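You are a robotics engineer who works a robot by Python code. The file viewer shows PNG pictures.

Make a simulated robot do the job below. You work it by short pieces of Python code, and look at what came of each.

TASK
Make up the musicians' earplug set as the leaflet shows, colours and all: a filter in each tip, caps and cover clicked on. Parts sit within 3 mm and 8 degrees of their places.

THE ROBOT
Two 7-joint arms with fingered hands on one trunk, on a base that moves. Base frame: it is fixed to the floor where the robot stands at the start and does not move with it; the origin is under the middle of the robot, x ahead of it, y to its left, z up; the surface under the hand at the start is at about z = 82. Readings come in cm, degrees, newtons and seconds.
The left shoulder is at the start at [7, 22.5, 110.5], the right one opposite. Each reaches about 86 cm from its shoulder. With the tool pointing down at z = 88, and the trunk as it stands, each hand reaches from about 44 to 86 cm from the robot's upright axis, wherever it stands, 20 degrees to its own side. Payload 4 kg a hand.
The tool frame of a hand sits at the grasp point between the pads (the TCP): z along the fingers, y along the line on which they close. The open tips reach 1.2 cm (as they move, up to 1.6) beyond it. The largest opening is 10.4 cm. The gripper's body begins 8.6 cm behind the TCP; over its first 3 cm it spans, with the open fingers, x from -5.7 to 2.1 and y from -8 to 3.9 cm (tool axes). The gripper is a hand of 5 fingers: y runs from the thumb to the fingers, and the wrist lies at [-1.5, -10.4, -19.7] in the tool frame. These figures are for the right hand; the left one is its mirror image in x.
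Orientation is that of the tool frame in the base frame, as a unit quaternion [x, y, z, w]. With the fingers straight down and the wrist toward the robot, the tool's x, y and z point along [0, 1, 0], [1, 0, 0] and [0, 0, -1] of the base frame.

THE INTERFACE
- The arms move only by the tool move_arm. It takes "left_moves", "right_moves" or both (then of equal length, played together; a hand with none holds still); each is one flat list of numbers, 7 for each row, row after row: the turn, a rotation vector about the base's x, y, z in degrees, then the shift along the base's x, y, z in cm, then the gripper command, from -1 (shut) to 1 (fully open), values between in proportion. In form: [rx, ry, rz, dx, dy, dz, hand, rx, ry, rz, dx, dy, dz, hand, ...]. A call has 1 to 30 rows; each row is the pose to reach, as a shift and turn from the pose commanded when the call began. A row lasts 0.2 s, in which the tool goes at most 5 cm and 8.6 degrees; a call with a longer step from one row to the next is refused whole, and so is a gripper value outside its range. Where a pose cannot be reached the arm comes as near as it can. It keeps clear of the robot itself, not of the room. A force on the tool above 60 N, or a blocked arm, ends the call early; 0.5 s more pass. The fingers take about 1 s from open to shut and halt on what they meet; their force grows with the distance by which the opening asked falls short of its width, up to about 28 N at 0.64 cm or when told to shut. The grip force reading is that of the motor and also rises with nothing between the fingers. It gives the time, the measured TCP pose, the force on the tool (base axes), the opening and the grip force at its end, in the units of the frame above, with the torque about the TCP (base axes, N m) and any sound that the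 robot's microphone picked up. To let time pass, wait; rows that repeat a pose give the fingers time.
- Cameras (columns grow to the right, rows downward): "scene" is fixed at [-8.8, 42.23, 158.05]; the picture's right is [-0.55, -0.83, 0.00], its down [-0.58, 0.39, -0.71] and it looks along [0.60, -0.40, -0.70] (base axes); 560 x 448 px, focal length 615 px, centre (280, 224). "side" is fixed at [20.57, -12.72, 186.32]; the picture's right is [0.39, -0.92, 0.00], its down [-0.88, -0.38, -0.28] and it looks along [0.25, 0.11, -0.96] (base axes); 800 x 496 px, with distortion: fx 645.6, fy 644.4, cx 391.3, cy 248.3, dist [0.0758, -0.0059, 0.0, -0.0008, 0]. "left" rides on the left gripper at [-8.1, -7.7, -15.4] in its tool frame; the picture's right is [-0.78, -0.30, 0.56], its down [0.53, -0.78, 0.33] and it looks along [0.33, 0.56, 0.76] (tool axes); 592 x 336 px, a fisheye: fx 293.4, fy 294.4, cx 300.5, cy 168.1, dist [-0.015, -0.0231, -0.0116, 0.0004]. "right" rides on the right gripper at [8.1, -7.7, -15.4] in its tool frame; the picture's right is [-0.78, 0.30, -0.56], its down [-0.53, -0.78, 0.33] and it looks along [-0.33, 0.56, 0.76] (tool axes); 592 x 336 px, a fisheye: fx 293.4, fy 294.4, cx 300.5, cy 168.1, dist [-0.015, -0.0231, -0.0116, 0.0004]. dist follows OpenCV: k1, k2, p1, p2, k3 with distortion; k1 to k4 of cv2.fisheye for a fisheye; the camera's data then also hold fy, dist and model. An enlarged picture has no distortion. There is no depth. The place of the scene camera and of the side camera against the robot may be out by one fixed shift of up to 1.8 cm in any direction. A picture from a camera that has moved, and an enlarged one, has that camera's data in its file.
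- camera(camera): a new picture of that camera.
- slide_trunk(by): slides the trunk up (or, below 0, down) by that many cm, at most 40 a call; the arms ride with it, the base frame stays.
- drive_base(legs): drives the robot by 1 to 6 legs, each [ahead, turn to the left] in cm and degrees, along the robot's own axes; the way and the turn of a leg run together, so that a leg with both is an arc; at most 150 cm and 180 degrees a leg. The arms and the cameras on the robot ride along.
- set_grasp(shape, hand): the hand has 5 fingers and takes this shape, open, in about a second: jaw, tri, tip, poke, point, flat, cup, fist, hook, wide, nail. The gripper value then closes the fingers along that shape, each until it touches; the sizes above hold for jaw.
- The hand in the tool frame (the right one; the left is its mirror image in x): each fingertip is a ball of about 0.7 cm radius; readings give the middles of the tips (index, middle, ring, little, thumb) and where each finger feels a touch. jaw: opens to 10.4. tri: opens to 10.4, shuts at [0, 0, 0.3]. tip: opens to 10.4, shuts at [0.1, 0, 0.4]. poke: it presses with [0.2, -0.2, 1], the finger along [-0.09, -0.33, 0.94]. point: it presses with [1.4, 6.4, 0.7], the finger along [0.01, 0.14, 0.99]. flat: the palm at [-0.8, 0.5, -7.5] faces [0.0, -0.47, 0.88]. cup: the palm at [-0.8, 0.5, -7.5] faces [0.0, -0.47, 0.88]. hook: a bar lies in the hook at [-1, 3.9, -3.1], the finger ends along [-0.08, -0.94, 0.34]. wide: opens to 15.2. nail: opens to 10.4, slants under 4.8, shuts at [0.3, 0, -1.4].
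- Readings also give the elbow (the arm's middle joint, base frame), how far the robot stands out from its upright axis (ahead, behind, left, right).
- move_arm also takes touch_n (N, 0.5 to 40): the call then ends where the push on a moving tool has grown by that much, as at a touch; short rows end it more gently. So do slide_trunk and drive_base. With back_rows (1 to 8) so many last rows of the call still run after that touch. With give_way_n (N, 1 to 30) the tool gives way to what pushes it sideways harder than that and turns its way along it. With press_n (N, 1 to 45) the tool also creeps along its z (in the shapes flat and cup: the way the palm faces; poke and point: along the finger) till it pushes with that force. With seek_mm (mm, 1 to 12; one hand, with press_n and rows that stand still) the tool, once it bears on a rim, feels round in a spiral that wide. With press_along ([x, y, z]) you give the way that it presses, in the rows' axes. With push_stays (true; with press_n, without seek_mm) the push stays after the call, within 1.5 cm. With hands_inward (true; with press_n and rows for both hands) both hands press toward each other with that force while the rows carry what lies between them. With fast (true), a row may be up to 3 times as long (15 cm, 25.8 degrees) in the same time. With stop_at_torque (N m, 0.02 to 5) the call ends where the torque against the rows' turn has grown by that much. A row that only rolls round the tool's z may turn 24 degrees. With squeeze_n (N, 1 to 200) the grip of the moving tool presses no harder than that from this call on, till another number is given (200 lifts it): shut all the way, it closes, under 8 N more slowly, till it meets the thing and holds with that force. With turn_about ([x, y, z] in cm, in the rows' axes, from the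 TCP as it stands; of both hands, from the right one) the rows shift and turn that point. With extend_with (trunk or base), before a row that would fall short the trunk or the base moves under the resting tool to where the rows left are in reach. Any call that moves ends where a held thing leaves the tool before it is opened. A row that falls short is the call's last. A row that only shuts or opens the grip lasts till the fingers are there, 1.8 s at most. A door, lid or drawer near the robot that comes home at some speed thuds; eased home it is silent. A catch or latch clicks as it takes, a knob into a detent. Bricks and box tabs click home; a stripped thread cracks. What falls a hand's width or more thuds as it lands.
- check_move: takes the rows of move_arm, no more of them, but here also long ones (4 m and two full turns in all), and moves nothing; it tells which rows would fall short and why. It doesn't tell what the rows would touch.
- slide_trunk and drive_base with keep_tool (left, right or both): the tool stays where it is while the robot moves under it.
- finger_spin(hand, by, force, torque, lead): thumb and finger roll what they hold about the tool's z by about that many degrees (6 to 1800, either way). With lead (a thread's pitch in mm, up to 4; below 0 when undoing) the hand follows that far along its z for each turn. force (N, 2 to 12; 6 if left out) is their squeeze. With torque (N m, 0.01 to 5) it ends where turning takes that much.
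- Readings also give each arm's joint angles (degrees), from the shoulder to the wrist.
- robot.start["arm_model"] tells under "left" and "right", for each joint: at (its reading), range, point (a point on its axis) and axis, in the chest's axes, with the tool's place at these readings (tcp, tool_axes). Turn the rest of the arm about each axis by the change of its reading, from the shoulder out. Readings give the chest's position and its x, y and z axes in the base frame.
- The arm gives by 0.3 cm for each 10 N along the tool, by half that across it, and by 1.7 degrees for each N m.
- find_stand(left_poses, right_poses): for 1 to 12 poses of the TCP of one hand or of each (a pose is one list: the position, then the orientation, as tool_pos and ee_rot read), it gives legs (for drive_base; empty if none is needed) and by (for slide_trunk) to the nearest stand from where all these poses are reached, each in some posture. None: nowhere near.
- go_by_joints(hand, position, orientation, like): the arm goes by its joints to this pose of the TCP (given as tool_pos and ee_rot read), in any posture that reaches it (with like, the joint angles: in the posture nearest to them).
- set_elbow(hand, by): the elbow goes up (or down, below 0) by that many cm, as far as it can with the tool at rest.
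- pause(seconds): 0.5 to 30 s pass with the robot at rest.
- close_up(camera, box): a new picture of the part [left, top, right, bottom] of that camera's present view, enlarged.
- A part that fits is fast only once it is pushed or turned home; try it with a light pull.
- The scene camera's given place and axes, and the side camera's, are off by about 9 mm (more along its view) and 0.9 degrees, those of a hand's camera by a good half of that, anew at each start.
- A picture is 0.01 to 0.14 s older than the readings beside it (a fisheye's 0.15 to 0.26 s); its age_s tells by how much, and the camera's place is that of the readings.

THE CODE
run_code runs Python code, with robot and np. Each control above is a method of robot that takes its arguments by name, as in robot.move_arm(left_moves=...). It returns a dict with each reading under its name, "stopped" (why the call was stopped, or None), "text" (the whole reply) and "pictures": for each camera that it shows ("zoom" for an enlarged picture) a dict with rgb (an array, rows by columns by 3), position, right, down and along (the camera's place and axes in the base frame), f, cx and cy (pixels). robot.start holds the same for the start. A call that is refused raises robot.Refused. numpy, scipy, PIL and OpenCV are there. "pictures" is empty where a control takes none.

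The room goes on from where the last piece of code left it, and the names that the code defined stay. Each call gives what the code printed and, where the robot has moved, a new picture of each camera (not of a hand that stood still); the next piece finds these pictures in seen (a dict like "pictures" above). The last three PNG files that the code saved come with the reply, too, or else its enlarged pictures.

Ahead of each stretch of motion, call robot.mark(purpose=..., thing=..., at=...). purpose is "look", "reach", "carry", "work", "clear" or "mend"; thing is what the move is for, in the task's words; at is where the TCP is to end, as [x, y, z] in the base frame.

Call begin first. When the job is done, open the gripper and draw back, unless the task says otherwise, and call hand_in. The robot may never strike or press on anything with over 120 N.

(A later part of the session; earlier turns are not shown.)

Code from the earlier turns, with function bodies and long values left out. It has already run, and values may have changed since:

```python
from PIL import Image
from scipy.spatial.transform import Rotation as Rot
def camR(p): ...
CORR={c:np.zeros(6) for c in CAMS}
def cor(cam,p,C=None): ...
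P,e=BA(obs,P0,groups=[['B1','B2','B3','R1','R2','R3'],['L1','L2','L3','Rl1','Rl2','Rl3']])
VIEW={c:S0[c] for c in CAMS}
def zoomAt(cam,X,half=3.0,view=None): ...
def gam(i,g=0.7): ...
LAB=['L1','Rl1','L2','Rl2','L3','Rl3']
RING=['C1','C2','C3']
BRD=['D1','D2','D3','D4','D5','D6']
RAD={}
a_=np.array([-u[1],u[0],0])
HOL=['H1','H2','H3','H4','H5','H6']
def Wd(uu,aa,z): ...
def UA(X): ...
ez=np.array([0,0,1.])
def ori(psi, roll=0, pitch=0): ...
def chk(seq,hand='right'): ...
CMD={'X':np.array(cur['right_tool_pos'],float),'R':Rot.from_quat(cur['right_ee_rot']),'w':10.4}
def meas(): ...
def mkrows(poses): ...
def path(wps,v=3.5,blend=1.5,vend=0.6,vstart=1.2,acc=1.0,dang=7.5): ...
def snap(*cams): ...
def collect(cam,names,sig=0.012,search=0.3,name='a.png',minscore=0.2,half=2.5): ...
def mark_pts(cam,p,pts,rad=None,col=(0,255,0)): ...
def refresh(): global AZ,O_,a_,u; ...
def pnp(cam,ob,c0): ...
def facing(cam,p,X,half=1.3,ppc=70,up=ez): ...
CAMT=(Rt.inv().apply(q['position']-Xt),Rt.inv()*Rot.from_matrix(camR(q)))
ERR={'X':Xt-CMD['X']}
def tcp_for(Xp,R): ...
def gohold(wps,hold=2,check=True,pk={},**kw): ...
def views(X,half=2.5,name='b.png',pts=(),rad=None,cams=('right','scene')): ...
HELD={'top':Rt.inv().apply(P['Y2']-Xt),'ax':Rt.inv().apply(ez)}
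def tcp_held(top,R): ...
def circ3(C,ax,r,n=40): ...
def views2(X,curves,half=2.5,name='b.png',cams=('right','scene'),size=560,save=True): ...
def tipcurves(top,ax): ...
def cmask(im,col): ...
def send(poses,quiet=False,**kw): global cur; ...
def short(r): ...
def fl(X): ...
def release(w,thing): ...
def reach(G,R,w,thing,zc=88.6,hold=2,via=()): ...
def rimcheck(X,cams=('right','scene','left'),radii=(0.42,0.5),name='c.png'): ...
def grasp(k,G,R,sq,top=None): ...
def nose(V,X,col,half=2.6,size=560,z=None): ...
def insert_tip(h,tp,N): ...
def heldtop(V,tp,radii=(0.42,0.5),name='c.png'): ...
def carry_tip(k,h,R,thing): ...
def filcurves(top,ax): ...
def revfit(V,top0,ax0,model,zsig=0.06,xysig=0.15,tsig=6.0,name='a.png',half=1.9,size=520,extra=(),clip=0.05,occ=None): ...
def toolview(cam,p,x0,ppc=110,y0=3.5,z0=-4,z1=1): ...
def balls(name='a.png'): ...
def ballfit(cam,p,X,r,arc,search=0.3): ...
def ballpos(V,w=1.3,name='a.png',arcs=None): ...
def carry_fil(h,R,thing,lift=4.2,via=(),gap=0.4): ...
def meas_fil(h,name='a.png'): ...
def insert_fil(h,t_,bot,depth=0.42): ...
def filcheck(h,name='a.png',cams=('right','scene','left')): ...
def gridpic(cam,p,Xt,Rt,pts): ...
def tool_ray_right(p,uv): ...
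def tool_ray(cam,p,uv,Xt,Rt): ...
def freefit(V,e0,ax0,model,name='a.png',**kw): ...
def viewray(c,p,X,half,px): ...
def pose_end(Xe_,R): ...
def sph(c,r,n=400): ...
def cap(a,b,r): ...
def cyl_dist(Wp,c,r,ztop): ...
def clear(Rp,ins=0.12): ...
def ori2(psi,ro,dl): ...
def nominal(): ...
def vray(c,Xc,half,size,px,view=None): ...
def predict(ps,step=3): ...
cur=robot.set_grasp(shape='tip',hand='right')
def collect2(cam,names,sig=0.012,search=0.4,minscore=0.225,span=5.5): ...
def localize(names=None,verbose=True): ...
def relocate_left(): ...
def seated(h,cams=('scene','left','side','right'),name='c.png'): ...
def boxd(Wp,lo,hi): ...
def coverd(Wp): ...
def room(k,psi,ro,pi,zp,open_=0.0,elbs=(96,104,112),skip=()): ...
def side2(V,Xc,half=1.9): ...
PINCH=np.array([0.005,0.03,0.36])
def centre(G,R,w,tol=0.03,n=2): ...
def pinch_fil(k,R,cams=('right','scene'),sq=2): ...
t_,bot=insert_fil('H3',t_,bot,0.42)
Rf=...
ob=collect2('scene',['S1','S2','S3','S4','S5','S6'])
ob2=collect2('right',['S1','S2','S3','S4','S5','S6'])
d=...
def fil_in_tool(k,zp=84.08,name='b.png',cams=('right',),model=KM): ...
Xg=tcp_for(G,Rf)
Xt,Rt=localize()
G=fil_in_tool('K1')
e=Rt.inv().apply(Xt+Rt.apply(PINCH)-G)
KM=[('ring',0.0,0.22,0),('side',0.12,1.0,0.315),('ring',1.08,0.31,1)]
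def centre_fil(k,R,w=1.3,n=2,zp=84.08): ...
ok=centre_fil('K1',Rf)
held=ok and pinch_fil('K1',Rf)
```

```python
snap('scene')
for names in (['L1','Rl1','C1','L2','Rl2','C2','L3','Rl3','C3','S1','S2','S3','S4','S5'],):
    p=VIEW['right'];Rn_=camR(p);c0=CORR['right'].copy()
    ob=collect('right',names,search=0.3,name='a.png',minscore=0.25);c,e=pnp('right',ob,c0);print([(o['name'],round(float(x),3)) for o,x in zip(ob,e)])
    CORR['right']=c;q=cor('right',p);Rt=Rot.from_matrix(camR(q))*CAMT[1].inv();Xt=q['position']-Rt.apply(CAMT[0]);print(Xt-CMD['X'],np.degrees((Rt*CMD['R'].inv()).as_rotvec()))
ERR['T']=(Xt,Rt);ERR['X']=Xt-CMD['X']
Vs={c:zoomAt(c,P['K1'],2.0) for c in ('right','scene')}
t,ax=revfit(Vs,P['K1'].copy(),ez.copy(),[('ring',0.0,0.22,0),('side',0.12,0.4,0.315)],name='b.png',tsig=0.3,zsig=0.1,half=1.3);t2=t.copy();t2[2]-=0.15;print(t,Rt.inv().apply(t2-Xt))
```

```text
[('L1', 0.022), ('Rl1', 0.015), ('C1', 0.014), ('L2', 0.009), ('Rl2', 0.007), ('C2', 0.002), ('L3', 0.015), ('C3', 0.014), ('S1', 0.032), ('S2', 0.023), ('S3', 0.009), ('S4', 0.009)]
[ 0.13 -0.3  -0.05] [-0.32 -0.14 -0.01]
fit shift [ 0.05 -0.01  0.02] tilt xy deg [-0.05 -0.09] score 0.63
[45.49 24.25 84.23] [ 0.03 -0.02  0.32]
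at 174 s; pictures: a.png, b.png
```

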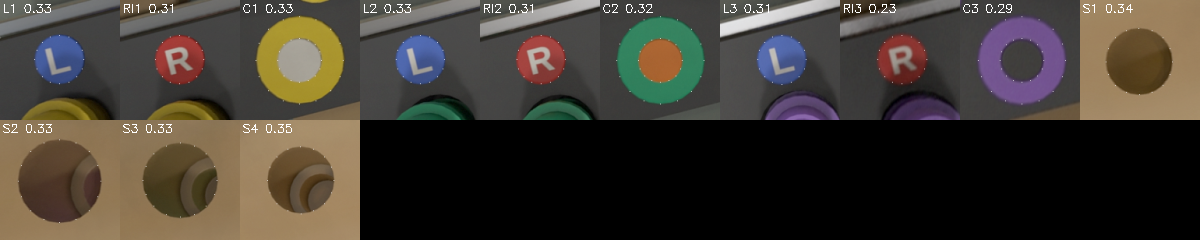

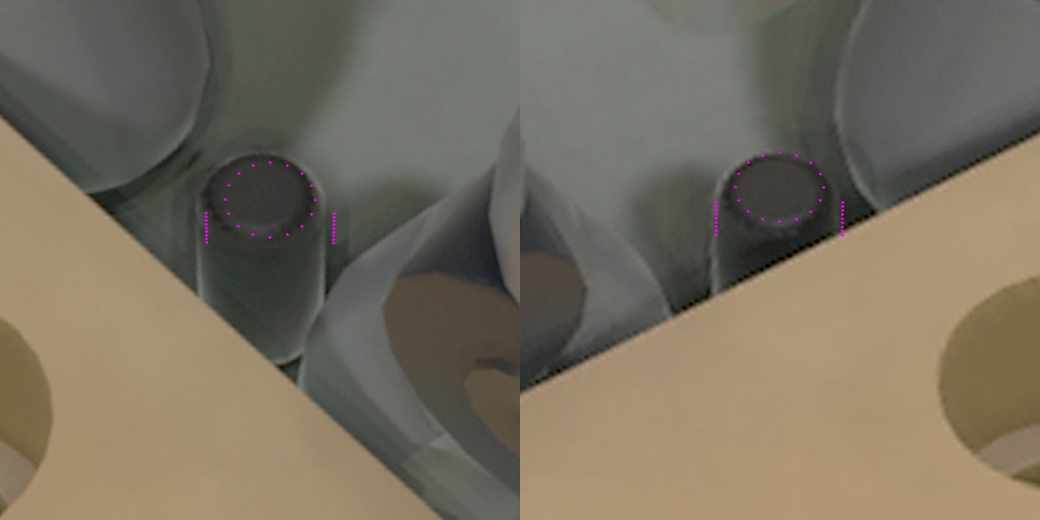

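```python
def remark(names,cams=('scene','side'),upd=True):
    snap(*cams);res={}
    for c in cams:
        for o in collect(c,names,search=0.25,name=None,minscore=0.27):
            cc_=CORR[c];d=o['R']@Rot.from_rotvec(cc_[3:]).apply(o['d']);t0=o['t']+o['R']@cc_[:3];z=P[o['name']][2]
            res.setdefault(o['name'],[]).append(t0+d*(z-t0[2])/d[2]-P[o['name']])
    for k,v in res.items(): print(k,[np.round(x[:2],3).tolist() for x in v])
    return res
res=remark(LAB+RING+['S1','S2','S3','S4','S5','S6','R3','D1','D4'])
```

```text
L1 [[0.063, 0.022], [0.055, 0.024]]
Rl1 [[0.053, 0.019], [0.047, 0.024]]
L2 [[0.041, 0.012], [0.039, 0.024]]
Rl2 [[0.031, 0.008], [0.031, 0.019]]
L3 [[0.031, 0.012], [0.019, 0.021]]
Rl3 [[0.021, 0.01], [0.012, 0.016]]
C1 [[0.059, 0.022], [0.049, 0.037]]
C2 [[0.031, 0.019], [0.029, 0.031]]
C3 [[0.012, 0.01], [0.006, 0.026]]
S1 [[-0.004, -0.0], [-0.004, -0.004]]
S2 [[-0.006, -0.006], [-0.004, -0.004]]
S3 [[-0.002, -0.002], [0.002, -0.004]]
S4 [[-0.006, -0.0]]
S5 [[-0.002, 0.008], [-0.002, 0.0]]
S6 [[-0.002, 0.008], [-0.0, 0.0]]
R3 [[0.002, -0.0], [0.009, 0.006]]
D4 [[-0.024, -0.014]]
at 174 s; pictures: 1625_zoom.png, 1626_zoom.png, 1627_zoom.png
```

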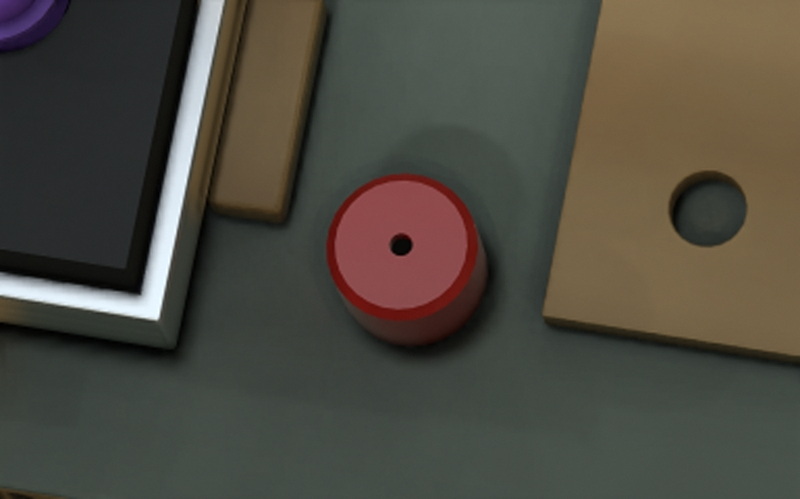

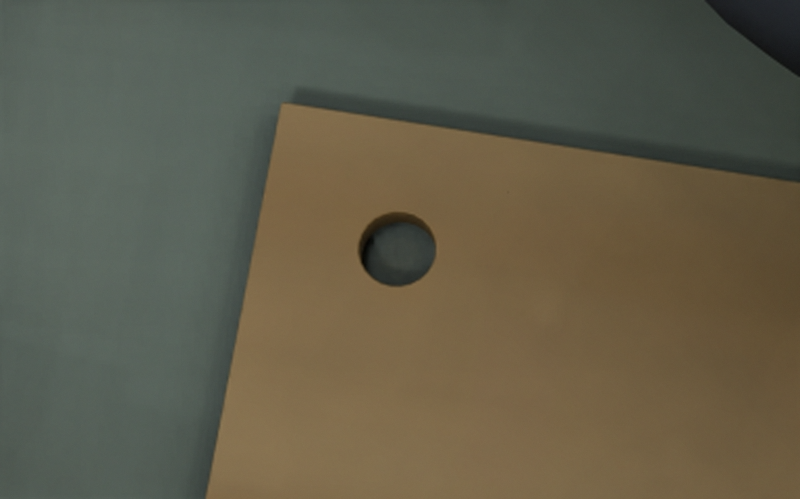

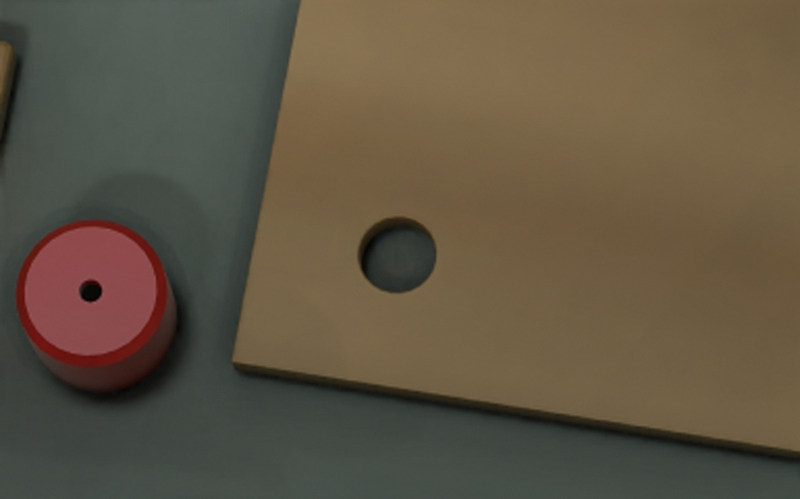

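```python
def update_tray(res):
    ks=[k for k in res if k in LAB+RING];A=np.array([P[k][:2] for k in ks]);B=A+np.array([np.mean(res[k],0)[:2] for k in ks])
    ca,cb=A.mean(0),B.mean(0);H=(A-ca).T@(B-cb);th=np.arctan2(H[0,1]-H[1,0],H[0,0]+H[1,1]);R2=np.array([[np.cos(th),-np.sin(th)],[np.sin(th),np.cos(th)]])
    for k in LAB+RING+HOL: P[k][:2]=R2@(P[k][:2]-ca)+cb
    print('tray shift',cb-ca,'turn %.2f'%np.degrees(th))
update_tray(res)
for k in BRD: RAD[k]=[0.405]
KM=[('ring',0.0,0.195,0),('side',0.12,1.0,0.315),('ring',1.08,0.31,1)]
Xt,Rt=localize();G=fil_in_tool('K1',model=KM);print(G-P['K1'],Rt.inv().apply(Xt+Rt.apply(PINCH)-G))
```

```text
tray shift [0.03 0.02] turn -0.17
marks 6/6 true-cmd [ 0.15 -0.26 -0.13] [-0.18  0.1  -0.02] []
fit shift [0.04 0.05 0.  ] tilt xy deg [-0.17  0.1 ] score 0.61
filter in tool [0.05 0.02 0.24]
[ 0.04  0.05 -0.13] [-0.04  0.01  0.12]
at 174 s; pictures: b.png
```

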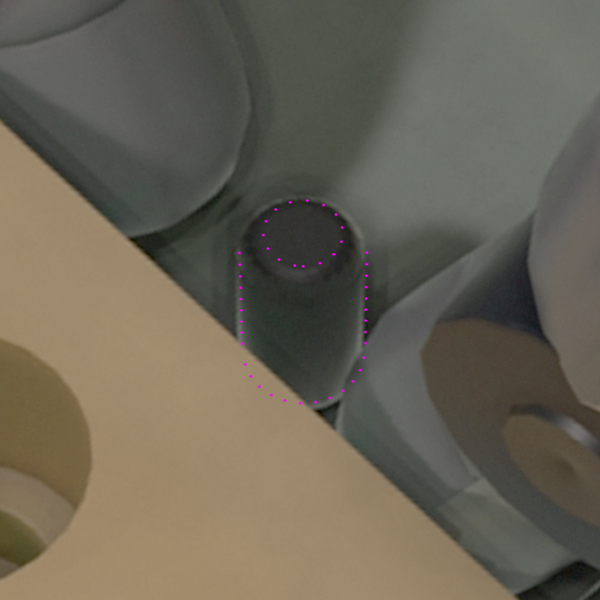

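```python
Xg=CMD['X']+Rf.apply([0.035,0,0])+[0,0,0.11]
send([(Xg,Rf,1.3)]*3)
Xt,Rt=localize();G=fil_in_tool('K1',model=KM,name=None);e=Rt.inv().apply(Xt+Rt.apply(PINCH)-G);print(e)
P['K1'][:2]=G[:2]
held=False
if 'right_touch' not in cur['text'] and -0.035<e[0]<0.045 and abs(e[1])<0.1:
    held=pinch_fil('K1',Rf)
print(held)
```

```text
t 174.6 uaz [ 5.68 10.03 84.39] F [-0.1, 0.5, 0.5] w 1.34 gf 0.0 stop  | right_mean force: [-0.09, 0.08, -0.1]
marks 7/7 true-cmd [ 0.1  -0.16 -0.19] [-0.15  0.12  0.  ] []
fit shift [ 0.02  0.07 -0.  ] tilt xy deg [ 0.19 -0.34] score 0.56
filter in tool [ 0.   -0.06  0.29]
[0.   0.09 0.07]
t 176.5 uaz [ 5.69 10.05 84.39] F [-0.6, 0.2, -0.7] w 0.41 gf 1.7 stop  | right_mean force: [-0.12, 0.08, 0.03] / right_touch: [[0.07, 0.4, 0.28], -, -, -, [0.14, -0.15, 0.33]]
marks 7/7 true-cmd [ 0.11 -0.16 -0.18] [-0.15  0.13 -0.02] []
fit shift [0.02 0.14 0.01] tilt xy deg [-0.69 -5.63] score 0.50
held [-0.03  0.08  0.16]
True
at 177 s; pictures: scene, right, side, b.png
```

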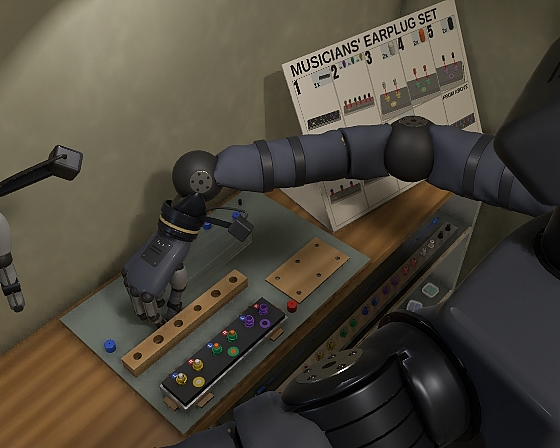

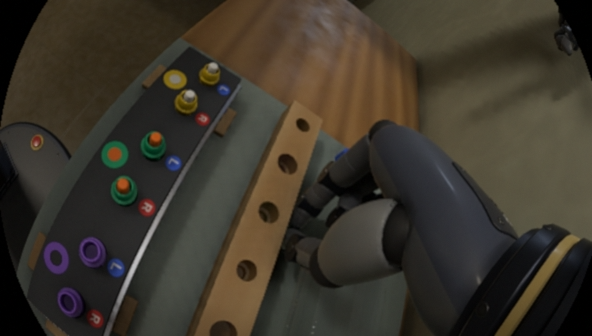

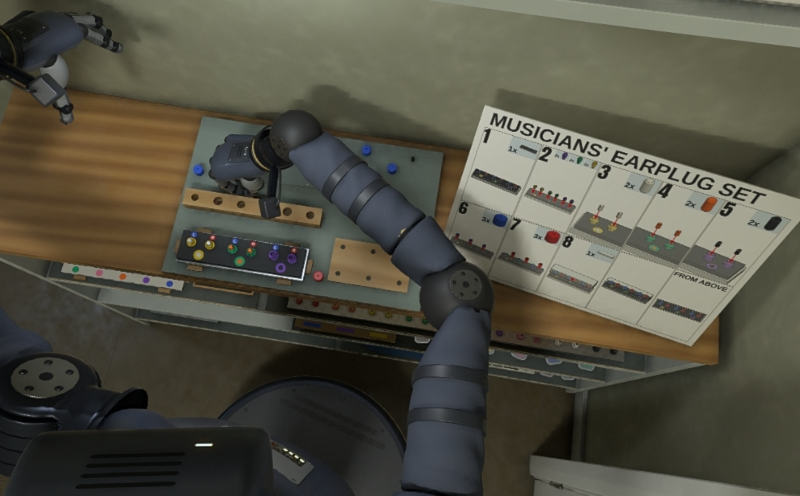

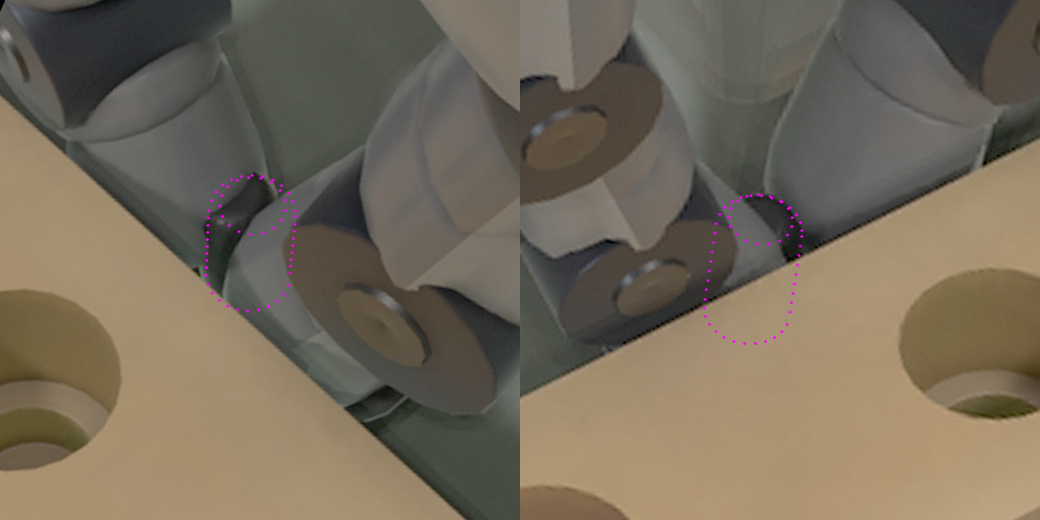

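```python
snap('scene','side');seated('H5',('scene','side'));P['T5'][2]=86.28
HELD['ax']=Rf.inv().apply(ez)
Rp=ori(60,-3,2)
t_,bot=carry_fil('H5',Rp,'black filter',lift=4.6,gap=0.5)
```

```text
H5 rim [ 0.03 -0.03  1.15] [0. 0.]
t 179.5 uaz [13.28 -0.07 88.08] F [-0.5, -0.3, 0.4] w 0.48 gf 1.7 stop  | right_mean force: [0.12, -0.39, -0.13] / right_touch: [[0.1, 0.45, 0.34], -, -, -, [0.09, -0.22, 0.36]]
marks 8/8 true-cmd [ 0.08 -0.18 -0.18] [-0.19  0.38  0.23] []
fit shift [-0.06 -0.03 -0.01] tilt xy deg [-1.24 -4.21] score 0.51
bottom - rim [-0.06  0.04  0.49] top - rim [-0.08 -0.05  1.69]
at 180 s; pictures: scene, right, side, c.png, a.png
```

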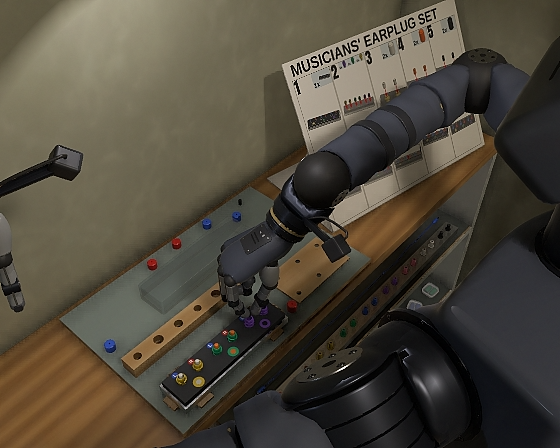

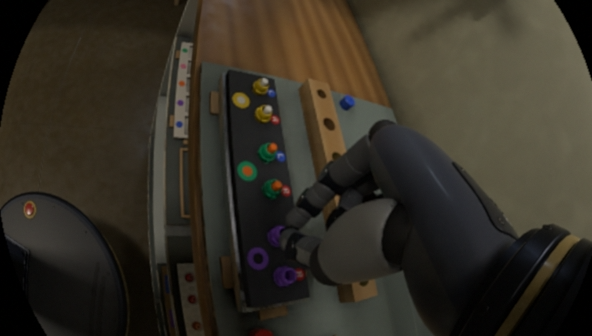

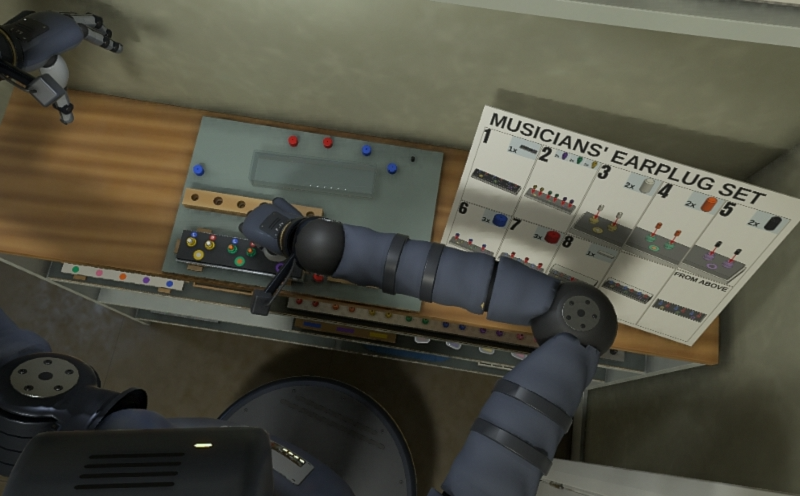

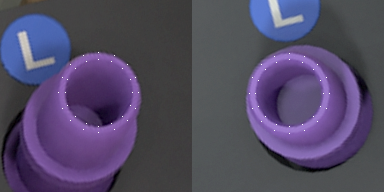

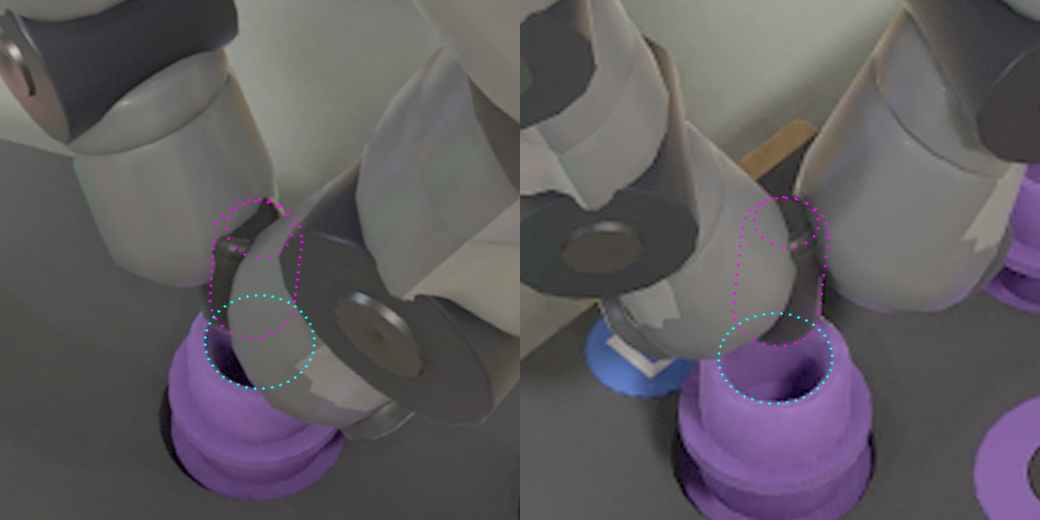

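```python
t_,bot=insert_fil('H5',t_,bot,0.42)
HB=[([0.03,1.35,0.45],0.67),([0,2.35,-0.8],0.9),([0,3.0,-3.0],0.95),([1.0,3.0,-7.9],1.0),([-1,3.1,-3.3],0.9),([-2.7,2.8,-4.1],0.9),([-4.2,2.1,-5.2],0.85),([-0.9,3.4,-8.1],0.8),([-3.1,2.85,-8.0],0.85),([-4.7,2.2,-8.45],1.0),([-4.7,-1,-11],1.1),
    ([0,-1.4,0.3],0.76),([0,-2.6,-1.7],1.0),([0,-3.3,-3.2],0.8),([0,-3.9,-4.6],1.15),([0.3,-3.5,-6.5],1.9),([8.5,-8.4,-16.4],2.0),([-1.5,-10.4,-19.7],4.0)]
GONE=['W1','W2','O1','O2','K1']
for a in ((0,0,2),(-15,0,3),(-25,-3,3),(15,12,3),(30,20,2),(45,22,2),(55,22,2),(60,20,2),(50,18,2)): room('K2',*a,84.08,skip=GONE,elbs=(104,114))
```

```text
t 181.6 uaz [13.25  0.1  87.22] F [-0.3, 0.6, -0.1] w 0.48 gf 0.9 stop  | right_mean force: [0.02, 0.34, -0.4]
marks 8/8 true-cmd [ 0.15 -0.13 -0.16] [-0.19  0.36  0.23] []
fit shift [-0.07  0.02  0.03] tilt xy deg [-1.43 -7.15] score 0.56
bottom - rim [ 0.    0.14 -0.36] top - rim [-0.03 -0.01  0.83]
K2 0 0 2 wall 0.11(7) cover 4.55(12) rack 14.19(15) other 1.77 B3 leaf 4.5  | elb104 fore 3.0 e0.0 | elb114 fore 3.2 e0.0
K2 -15 0 3 wall 0.28(3) cover 3.76(14) rack 13.43(15) other 1.42 B3 leaf 5.9  | elb104 fore 4.7 e0.0 | elb114 fore 5.3 e0.0
K2 -25 -3 3 wall 0.46(3) cover 3.34(14) rack 13.27(14) other 1.19 B3 leaf 5.3  | elb104 fore 5.1 e0.0 | elb114 fore 5.9 e0.0
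K2 15 12 3 wall 0.20(5) cover 4.29(15) rack 11.76(16) other 2.14 B3 leaf 5.5  | elb104 fore 3.8 e0.0 | elb114 fore 4.1 e0.0
K2 30 20 2 wall 0.33(5) cover 4.37(15) rack 10.88(16) other 2.50 B3 leaf 5.3  | elb104 fore 3.7 e0.0 | elb114 fore 4.0 e0.0
K2 45 22 2 wall 0.55(6) cover 3.74(2) rack 12.68(16) other 2.22 B3 leaf 3.3  | elb104 fore 2.0 e0.0 | elb114 fore 2.0 e0.0
K2 55 22 2 wall 0.60(6) cover 3.24(2) rack 13.54(3) other 1.84 B3 leaf 1.6  | elb104 fore 0.4 e0.0 | elb114 fore 0.4 e0.0
K2 60 20 2 wall 0.45(6) cover 3.12(2) rack 13.68(3) other 1.70 B3 leaf 0.4  | elb104 fore -0.8 e0.0 | elb114 fore -0.8 e0.0
K2 50 18 2 wall 0.20(6) cover 3.72(2) rack 14.33(3) other 2.11 B3 leaf 1.5  | elb104 fore 0.2 e0.0 | elb114 fore 0.2 e0.0
at 182 s; pictures: scene, right, side, a.png
```

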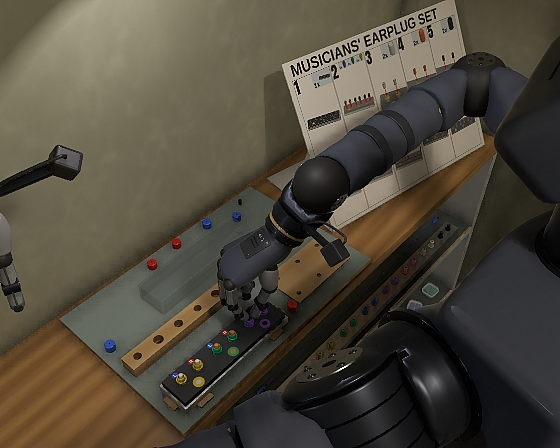

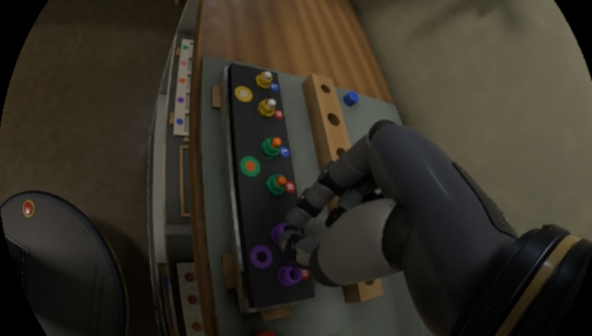

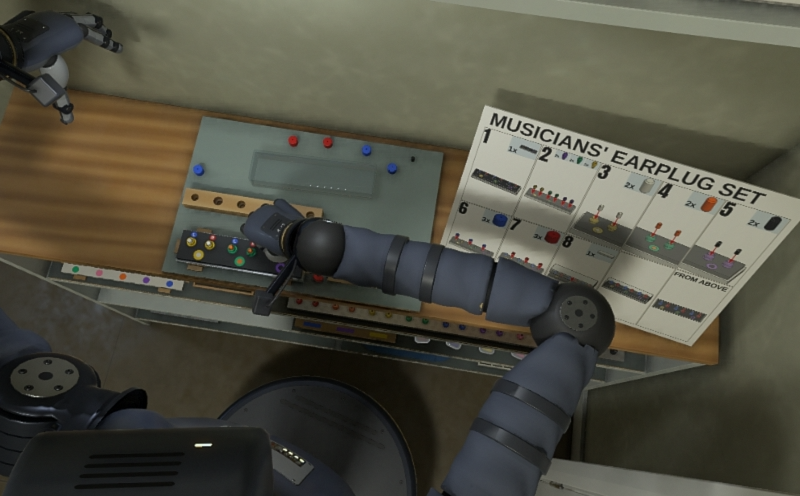

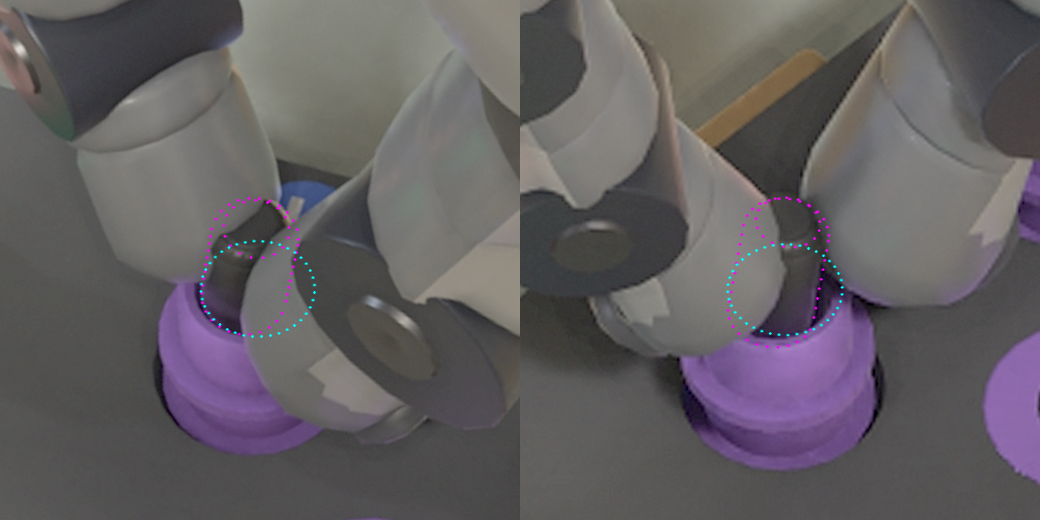

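```python
import inspect
print(HB)
print({k:np.round(UA(v),2).tolist() for k,v in P.items()})
```

```text
[([0.03, 1.35, 0.45], 0.67), ([0, 2.35, -0.8], 0.9), ([0, 3.0, -3.0], 0.95), ([1.0, 3.0, -7.9], 1.0), ([-1, 3.1, -3.3], 0.9), ([-2.7, 2.8, -4.1], 0.9), ([-4.2, 2.1, -5.2], 0.85), ([-0.9, 3.4, -8.1], 0.8), ([-3.1, 2.85, -8.0], 0.85), ([-4.7, 2.2, -8.45], 1.0), ([-4.7, -1, -11], 1.1), ([0, -1.4, 0.3], 0.76), ([0, -2.6, -1.7], 1.0), ([0, -3.3, -3.2], 0.8), ([0, -3.9, -4.6], 1.15), ([0.3, -3.5, -6.5], 1.9), ([8.5, -8.4, -16.4], 2.0), ([-1.5, -10.4, -19.7], 4.0)]
{'B1': [-2.47, 12.9, 84.3], 'B2': [24.46, 21.07, 84.3], 'B3': [29.25, 18.51, 84.3], 'G1': [6.17, 7.67, 86.29], 'G2': [17.52, 7.68, 86.29], 'K1': [5.89, 10.09, 84.21], 'K2': [32.45, 20.76, 84.21], 'L1': [-0.01, 1.44, 85.16], 'L2': [6.56, 1.42, 85.16], 'L3': [13.13, 1.41, 85.16], 'O1': [21.06, 7.16, 84.21], 'O2': [20.26, 19.49, 84.21], 'P1': [2.38, 7.67, 86.29], 'P2': [13.74, 7.68, 86.29], 'R1': [11.91, 20.72, 84.3], 'R2': [17.72, 21.38, 84.3], 'R3': [20.57, -1.85, 84.3], 'Rl1': [2.98, 1.43, 85.16], 'Rl2': [9.55, 1.42, 85.16], 'Rl3': [16.12, 1.4, 85.16], 'W1': [13.07, 4.82, 84.21], 'W2': [15.36, 3.66, 84.21], 'Y1': [-1.4, 7.67, 86.29], 'Y2': [9.95, 7.68, 86.29], 'C1': [1.47, -1.68, 85.16], 'C2': [8.05, -1.69, 85.15], 'C3': [14.62, -1.71, 85.16], 'D1': [23.51, 3.7, 83.43], 'D2': [28.49, 3.71, 83.42], 'D3': [33.47, 3.71, 83.42], 'D4': [23.51, -0.78, 83.42], 'D5': [28.49, -0.78, 83.42], 'D6': [33.47, -0.77, 83.42], 'H1': [-0.01, 0.06, 85.15], 'H2': [2.97, 0.05, 85.15], 'H3': [6.56, 0.05, 85.15], 'H4': [9.54, 0.04, 85.15], 'H5': [13.13, 0.03, 85.15], 'H6': [16.12, 0.02, 85.15], 'T2': [2.97, 0.02, 86.27], 'T3': [6.57, -0.03, 86.28], 'T4': [9.6, -0.04, 86.31], 'T5': [13.17, 0.05, 86.28], 'T1': [0.02, 0.08, 86.28], 'T6':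 [16.12, -0.05, 86.28], 'S1': [-1.4, 7.67, 85.15], 'S2': [2.38, 7.67, 85.15], 'S3': [6.17, 7.67, 85.15], 'S4': [9.95, 7.68, 85.15], 'S5': [13.74, 7.68, 85.15], 'S6': [17.52, 7.68, 85.15]}
at 182 s; pictures: none, as the robot has not moved
```

```python
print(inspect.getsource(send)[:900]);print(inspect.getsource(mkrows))
release(1.3,'black filter')
GONE=list(set(GONE))
snap()
t=filcheck('H5',cams=('right','scene','left'))
```

```text
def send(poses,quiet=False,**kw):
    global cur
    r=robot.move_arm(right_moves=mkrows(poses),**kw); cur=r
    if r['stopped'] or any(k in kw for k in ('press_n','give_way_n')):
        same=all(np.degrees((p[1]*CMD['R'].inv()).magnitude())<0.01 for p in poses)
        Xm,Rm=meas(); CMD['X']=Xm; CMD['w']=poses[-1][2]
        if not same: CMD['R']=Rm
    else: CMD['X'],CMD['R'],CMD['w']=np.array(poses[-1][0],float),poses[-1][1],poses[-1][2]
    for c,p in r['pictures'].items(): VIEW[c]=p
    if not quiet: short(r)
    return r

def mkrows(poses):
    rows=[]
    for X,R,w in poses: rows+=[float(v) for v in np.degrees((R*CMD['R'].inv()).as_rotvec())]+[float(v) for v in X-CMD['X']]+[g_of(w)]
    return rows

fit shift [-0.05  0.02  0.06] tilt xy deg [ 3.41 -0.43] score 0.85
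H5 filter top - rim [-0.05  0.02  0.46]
at 183 s; pictures: scene, right, side, a.png
```

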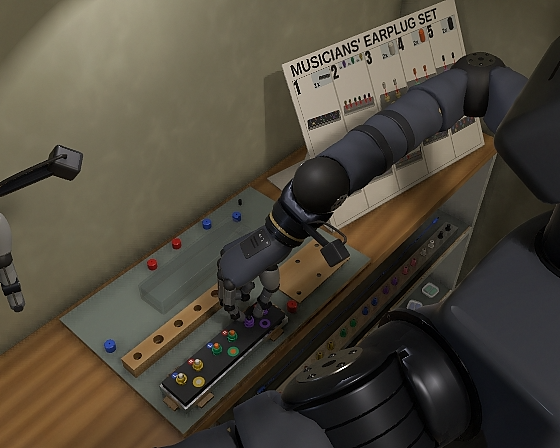

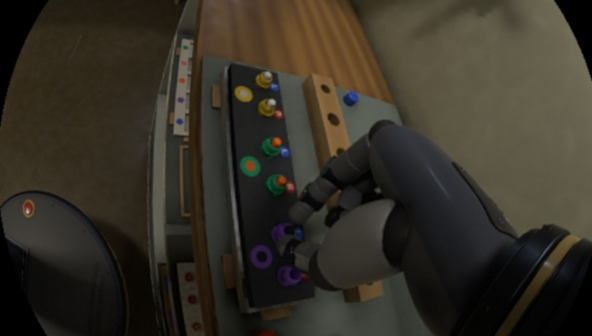

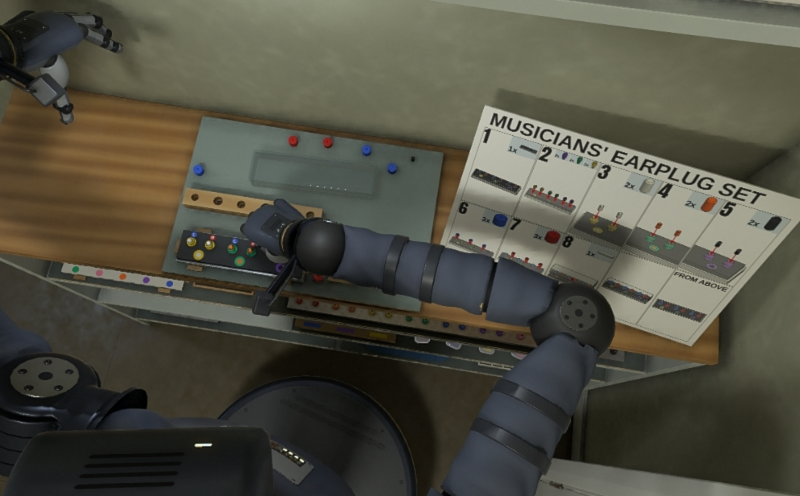

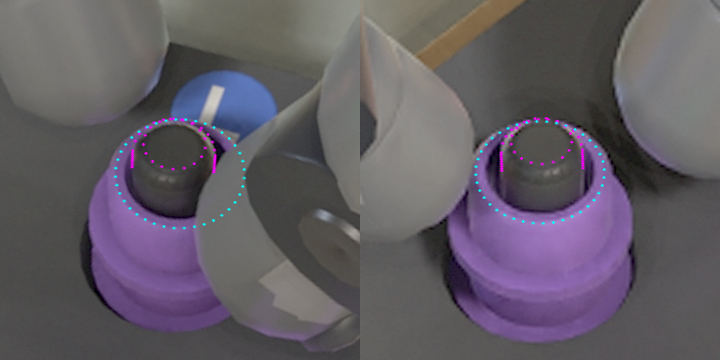

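```python
for o in [(45,22,2),(45,26,2),(50,25,2),(55,25,2),(40,28,2),(50,30,2),(60,28,2)]:
    room('K2',*o,84.1,skip=GONE)
for o in [(45,22,2),(50,25,2),(50,30,2)]:
    R=ori(*o);G=P['K2'].copy();G[2]=84.1;Xg=tcp_for(G,R)
    print(o,chk([(CMD['X']+[0,0,3],CMD['R']),(Xg+[0,0,5]-2*a_,R),(Xg,R)]), chk([(CMD['X']+[0,0,3],CMD['R']),(tcp_for(P['T6']+1.4*ez,ori(60,o[1],2)),ori(60,o[1],2))]))
print(cur['text'])
```

```text
K2 45 22 2 wall 0.55(6) cover 3.74(2) rack 12.69(16) other 2.23 B3 leaf 3.3  | elb96 fore 2.0 e0.0 | elb104 fore 2.0 e0.0 | elb112 fore 2.0 e0.0
K2 45 26 2 wall 0.88(6) cover 3.52(2) rack 11.65(16) other 2.15 B3 leaf 4.2  | elb96 fore 3.0 e0.0 | elb104 fore 3.0 e0.0 | elb112 fore 3.0 e0.0
K2 50 25 2 wall 0.83(6) cover 3.32(2) rack 12.96(16) other 1.98 B3 leaf 3.2  | elb96 fore 1.9 e0.0 | elb104 fore 1.9 e0.0 | elb112 fore 1.9 e0.0
K2 55 25 2 wall 0.89(6) cover 3.07(2) rack 13.12(3) other 1.79 B3 leaf 2.3  | elb96 fore 1.1 e0.0 | elb104 fore 1.1 e0.0 | elb112 fore 1.1 e0.0
K2 40 28 2 wall 0.92(5) cover 3.59(3) rack 10.13(16) other 2.30 B3 leaf 5.6  | elb96 fore 4.1 e0.0 | elb104 fore 4.1 e0.0 | elb112 fore 4.3 e0.0
K2 50 30 2 wall 1.30(6) cover 3.04(2) rack 11.79(16) other 1.88 B3 leaf 4.3  | elb96 fore 3.0 e0.0 | elb104 fore 3.0 e0.0 | elb112 fore 3.0 e0.0
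K2 60 28 2 wall 1.27(6) cover 2.67(2) rack 12.54(3) other 1.53 B3 leaf 2.2  | elb96 fore 0.9 e0.0 | elb104 fore 0.9 e0.0 | elb112 fore 0.9 e0.0
(45, 22, 2) every row is in reach every row is in reach
(50, 25, 2) every row is in reach every row is in reach
(50, 30, 2) every row is in reach every row is in reach
time: 182.7
left_tool_pos: [45.88, 42.1, 106.02]
left_ee_rot: [0.707, 0.708, 0.0, 0.0]
left_force: [-0.1, 0.0, 0.0]
left_mean force: [0.31, -0.13, -0.04]
left_moment: [-0.01, 0.01, 0.01]
left_grip_width: 10.36
left_grasp_force: 0.0
left_shape: jaw
left_fingertips: [[-0.52, 5.78, 0.3], [1.16, 5.9, 0.38], [2.83, 6.01, -0.07], [4.23, 5.69, -1.87], [-0.06, -5.87, 0.19]]
left_joint angles: [40.7, 70.1, 0.7, 113.8, 73.4, -101.9, 22.5]
left_elbow: [15.86, 53.55, 103.49]
right_tool_pos: [37.63, 14.72, 87.23]
right_ee_rot: [0.135, 0.99, 0.018, -0.026]
right_force: [0.3, -1.4, -0.3]
right_mean force: [0.19, 0.1, -0.23]
right_moment: [0.03, 0.01, -0.01]
right_grip_width: 1.39
right_grasp_force: 0.0
right_shape: tip
right_fingertips: [[0.12, 1.33, 0.41], [-0.98, -0.29, -4.64], [-2.54, -0.65, -5.62], [-3.72, -0.82, -6.14], [-0.02, -1.38, 0.31]]
right_joint angles: [88.8, 11.9, -96.7, 110.2, 69.7, -48.0, 32.2]
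right_elbow: [39.43, -27.25, 110.09]
right joints allow a turn about the tool's z of: [130.0, -140.0]
trunk travel left (down, up): [-60.4, 33.6]
robot x, y, heading: [0.07, 0.07, 0.2]
stands out: [53.4, 27.0, 61.0, 33.2]
chest position: [0.02, 0.11, 110.83]
chest axes: [[1.0, 0.0, -0.0001], [0.0, 1.0, -0.0002], [0.0001, 0.0002, 1.0]]
at 183 s; pictures: scene, side
```

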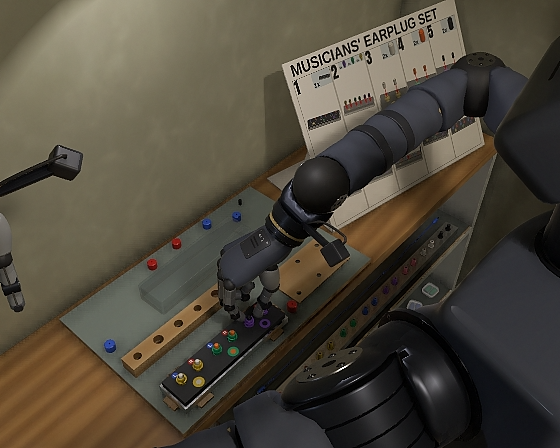

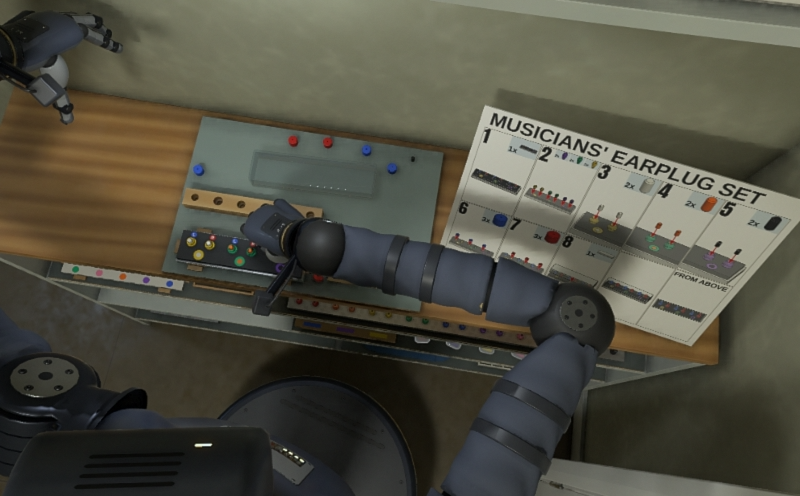

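```python
R=ori(45,24,2);G=P['K2'].copy();G[2]=84.1
Xg=tcp_for(G,R);tz=R.apply([0,0,1.]);hov=Xg-1.6*tz
up=CMD['X']+[0,0,2.6];ov=Xg-6.0*tz
print(UA(up),UA(ov),UA(hov))
wps=[(up,CMD['R'],1.3,1.5),(ov,R,1.3),(hov,R,1.3,1.2)]
ps=path(wps,vstart=0.7,vend=0.35,acc=0.7,blend=1.5);predict(ps)
robot.mark(purpose='reach',thing='black filter',at=fl(Xg))
gohold(wps,hold=3,pk=dict(vstart=0.7,vend=0.35,acc=0.7,blend=1.5))
Xt,Rt=localize()
```

```text
[13.08 -0.03 90.01] [30.63 18.65 90.07] [31.79 20.02 86.05]
0 [ 90.  12. -96. 111.  71. -49.  33.] e0.00 elbow [ 54.5   -8.34 110.62] wrist [ 23.97  -3.41 107.7 ] cam [ 17.02 -11.14 104.98]
3 [ 93.  15. -96. 109.  71. -51.  30.] e0.00 elbow [ 56.11  -9.11 112.41] wrist [ 26.07  -1.72 109.52] cam [ 18.93  -8.86 105.87]
6 [ 95.  19. -99. 104.  65. -51.  26.] e0.00 elbow [ 58.32 -10.37 113.47] wrist [ 30.13   2.01 109.4 ] cam [ 22.85  -3.69 103.94]
9 [  96.   21. -101.   98.   58.  -50.   23.] e0.00 elbow [ 59.2  -10.92 113.63] wrist [ 33.3    5.46 108.59] cam [ 26.18   1.17 101.79]
12 [  93.   21. -103.   94.   55.  -47.   23.] e0.00 elbow [ 59.25 -10.84 112.23] wrist [ 34.58   6.99 106.03] cam [27.52  2.99 98.99]
14 [  92.   21. -104.   92.   54.  -46.   22.] e0.00 elbow [ 59.17 -10.77 111.25] wrist [ 35.07   7.57 104.34] cam [28.01  3.56 97.3 ]
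t 186.3 uaz [31.8  19.95 85.85] F [-0.4, -1.0, -1.0] w 1.42 gf 0.0 stop  | right_mean force: [0.11, -0.15, -0.31]
marks 3/3 true-cmd [-0.12 -0.1  -0.09] [-0.13  0.11  0.25] []
at 186 s; pictures: scene, right, side, 1690_zoom.png, 1691_zoom.png
```

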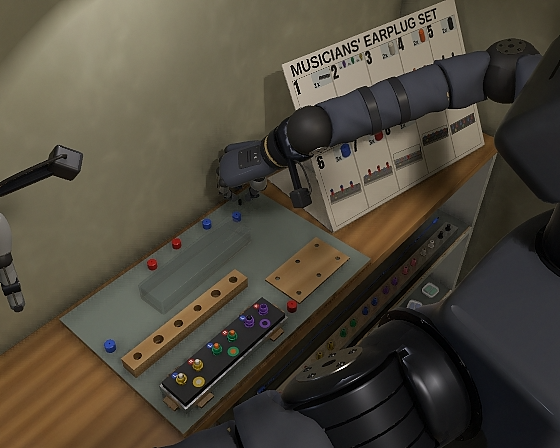

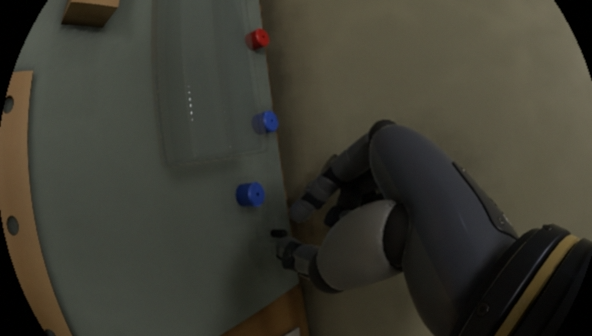

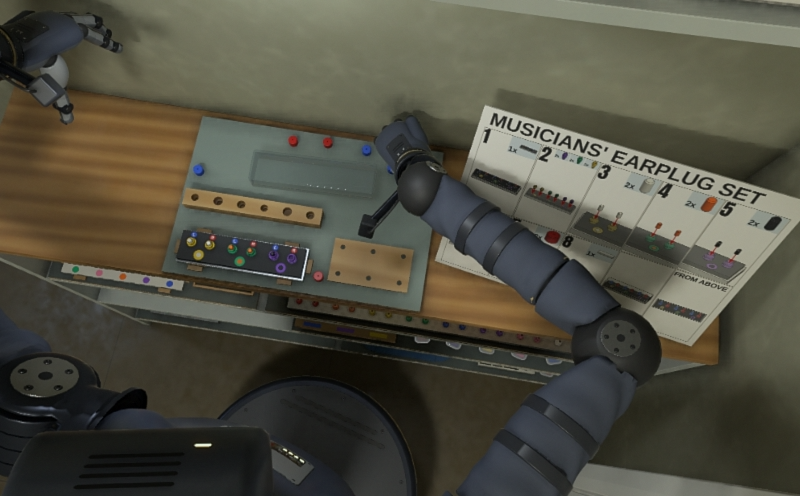

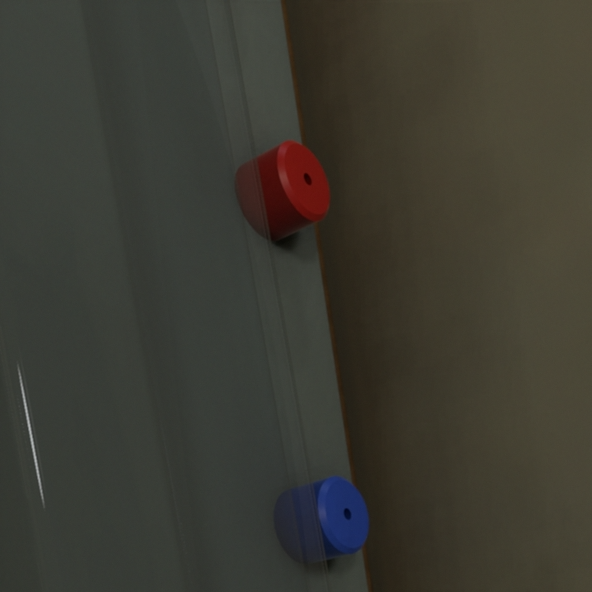

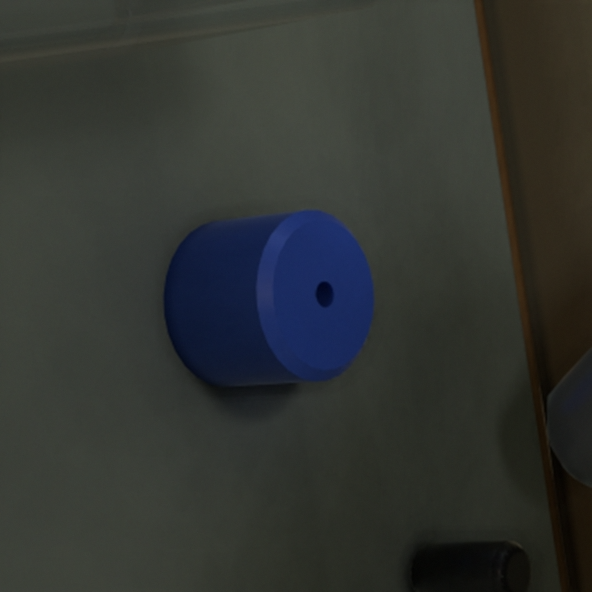

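```python
SAVED={}
def keep(name,cam,X,half):
    p=zoomAt(cam,X,half);SAVED[name]=cor(cam,p);return p
t=fil_in_tool('K2',84.1,cams=('right','scene'));print(UA(t),t-P['K2'])
t=fil_in_tool('K2',84.1,cams=('right',),name='a.png');print(UA(t),t-P['K2'])
keep('covR1','right',Wd(26.5,15,85),4.5);keep('covR1b','right',Wd(18,15,85),7);keep('wall1','right',Wd(30,24.7,83),4)
Image.fromarray(gam(SAVED['covR1']['rgb'],0.6)).save('c.png')
```

```text
fit shift [-0.02  0.02  0.  ] tilt xy deg [ 0.06 -0.06] score 0.60
filter in tool [-0.17  0.15  2.12]
[32.42 20.75 84.1 ] [-0.02  0.02 -0.11]
fit shift [0.08 0.02 0.  ] tilt xy deg [ 0.08 -0.06] score 0.65
filter in tool [-0.25  0.19  2.15]
[32.45 20.84 84.1 ] [ 0.08  0.02 -0.11]
at 186 s; pictures: b.png, a.png, c.png
```

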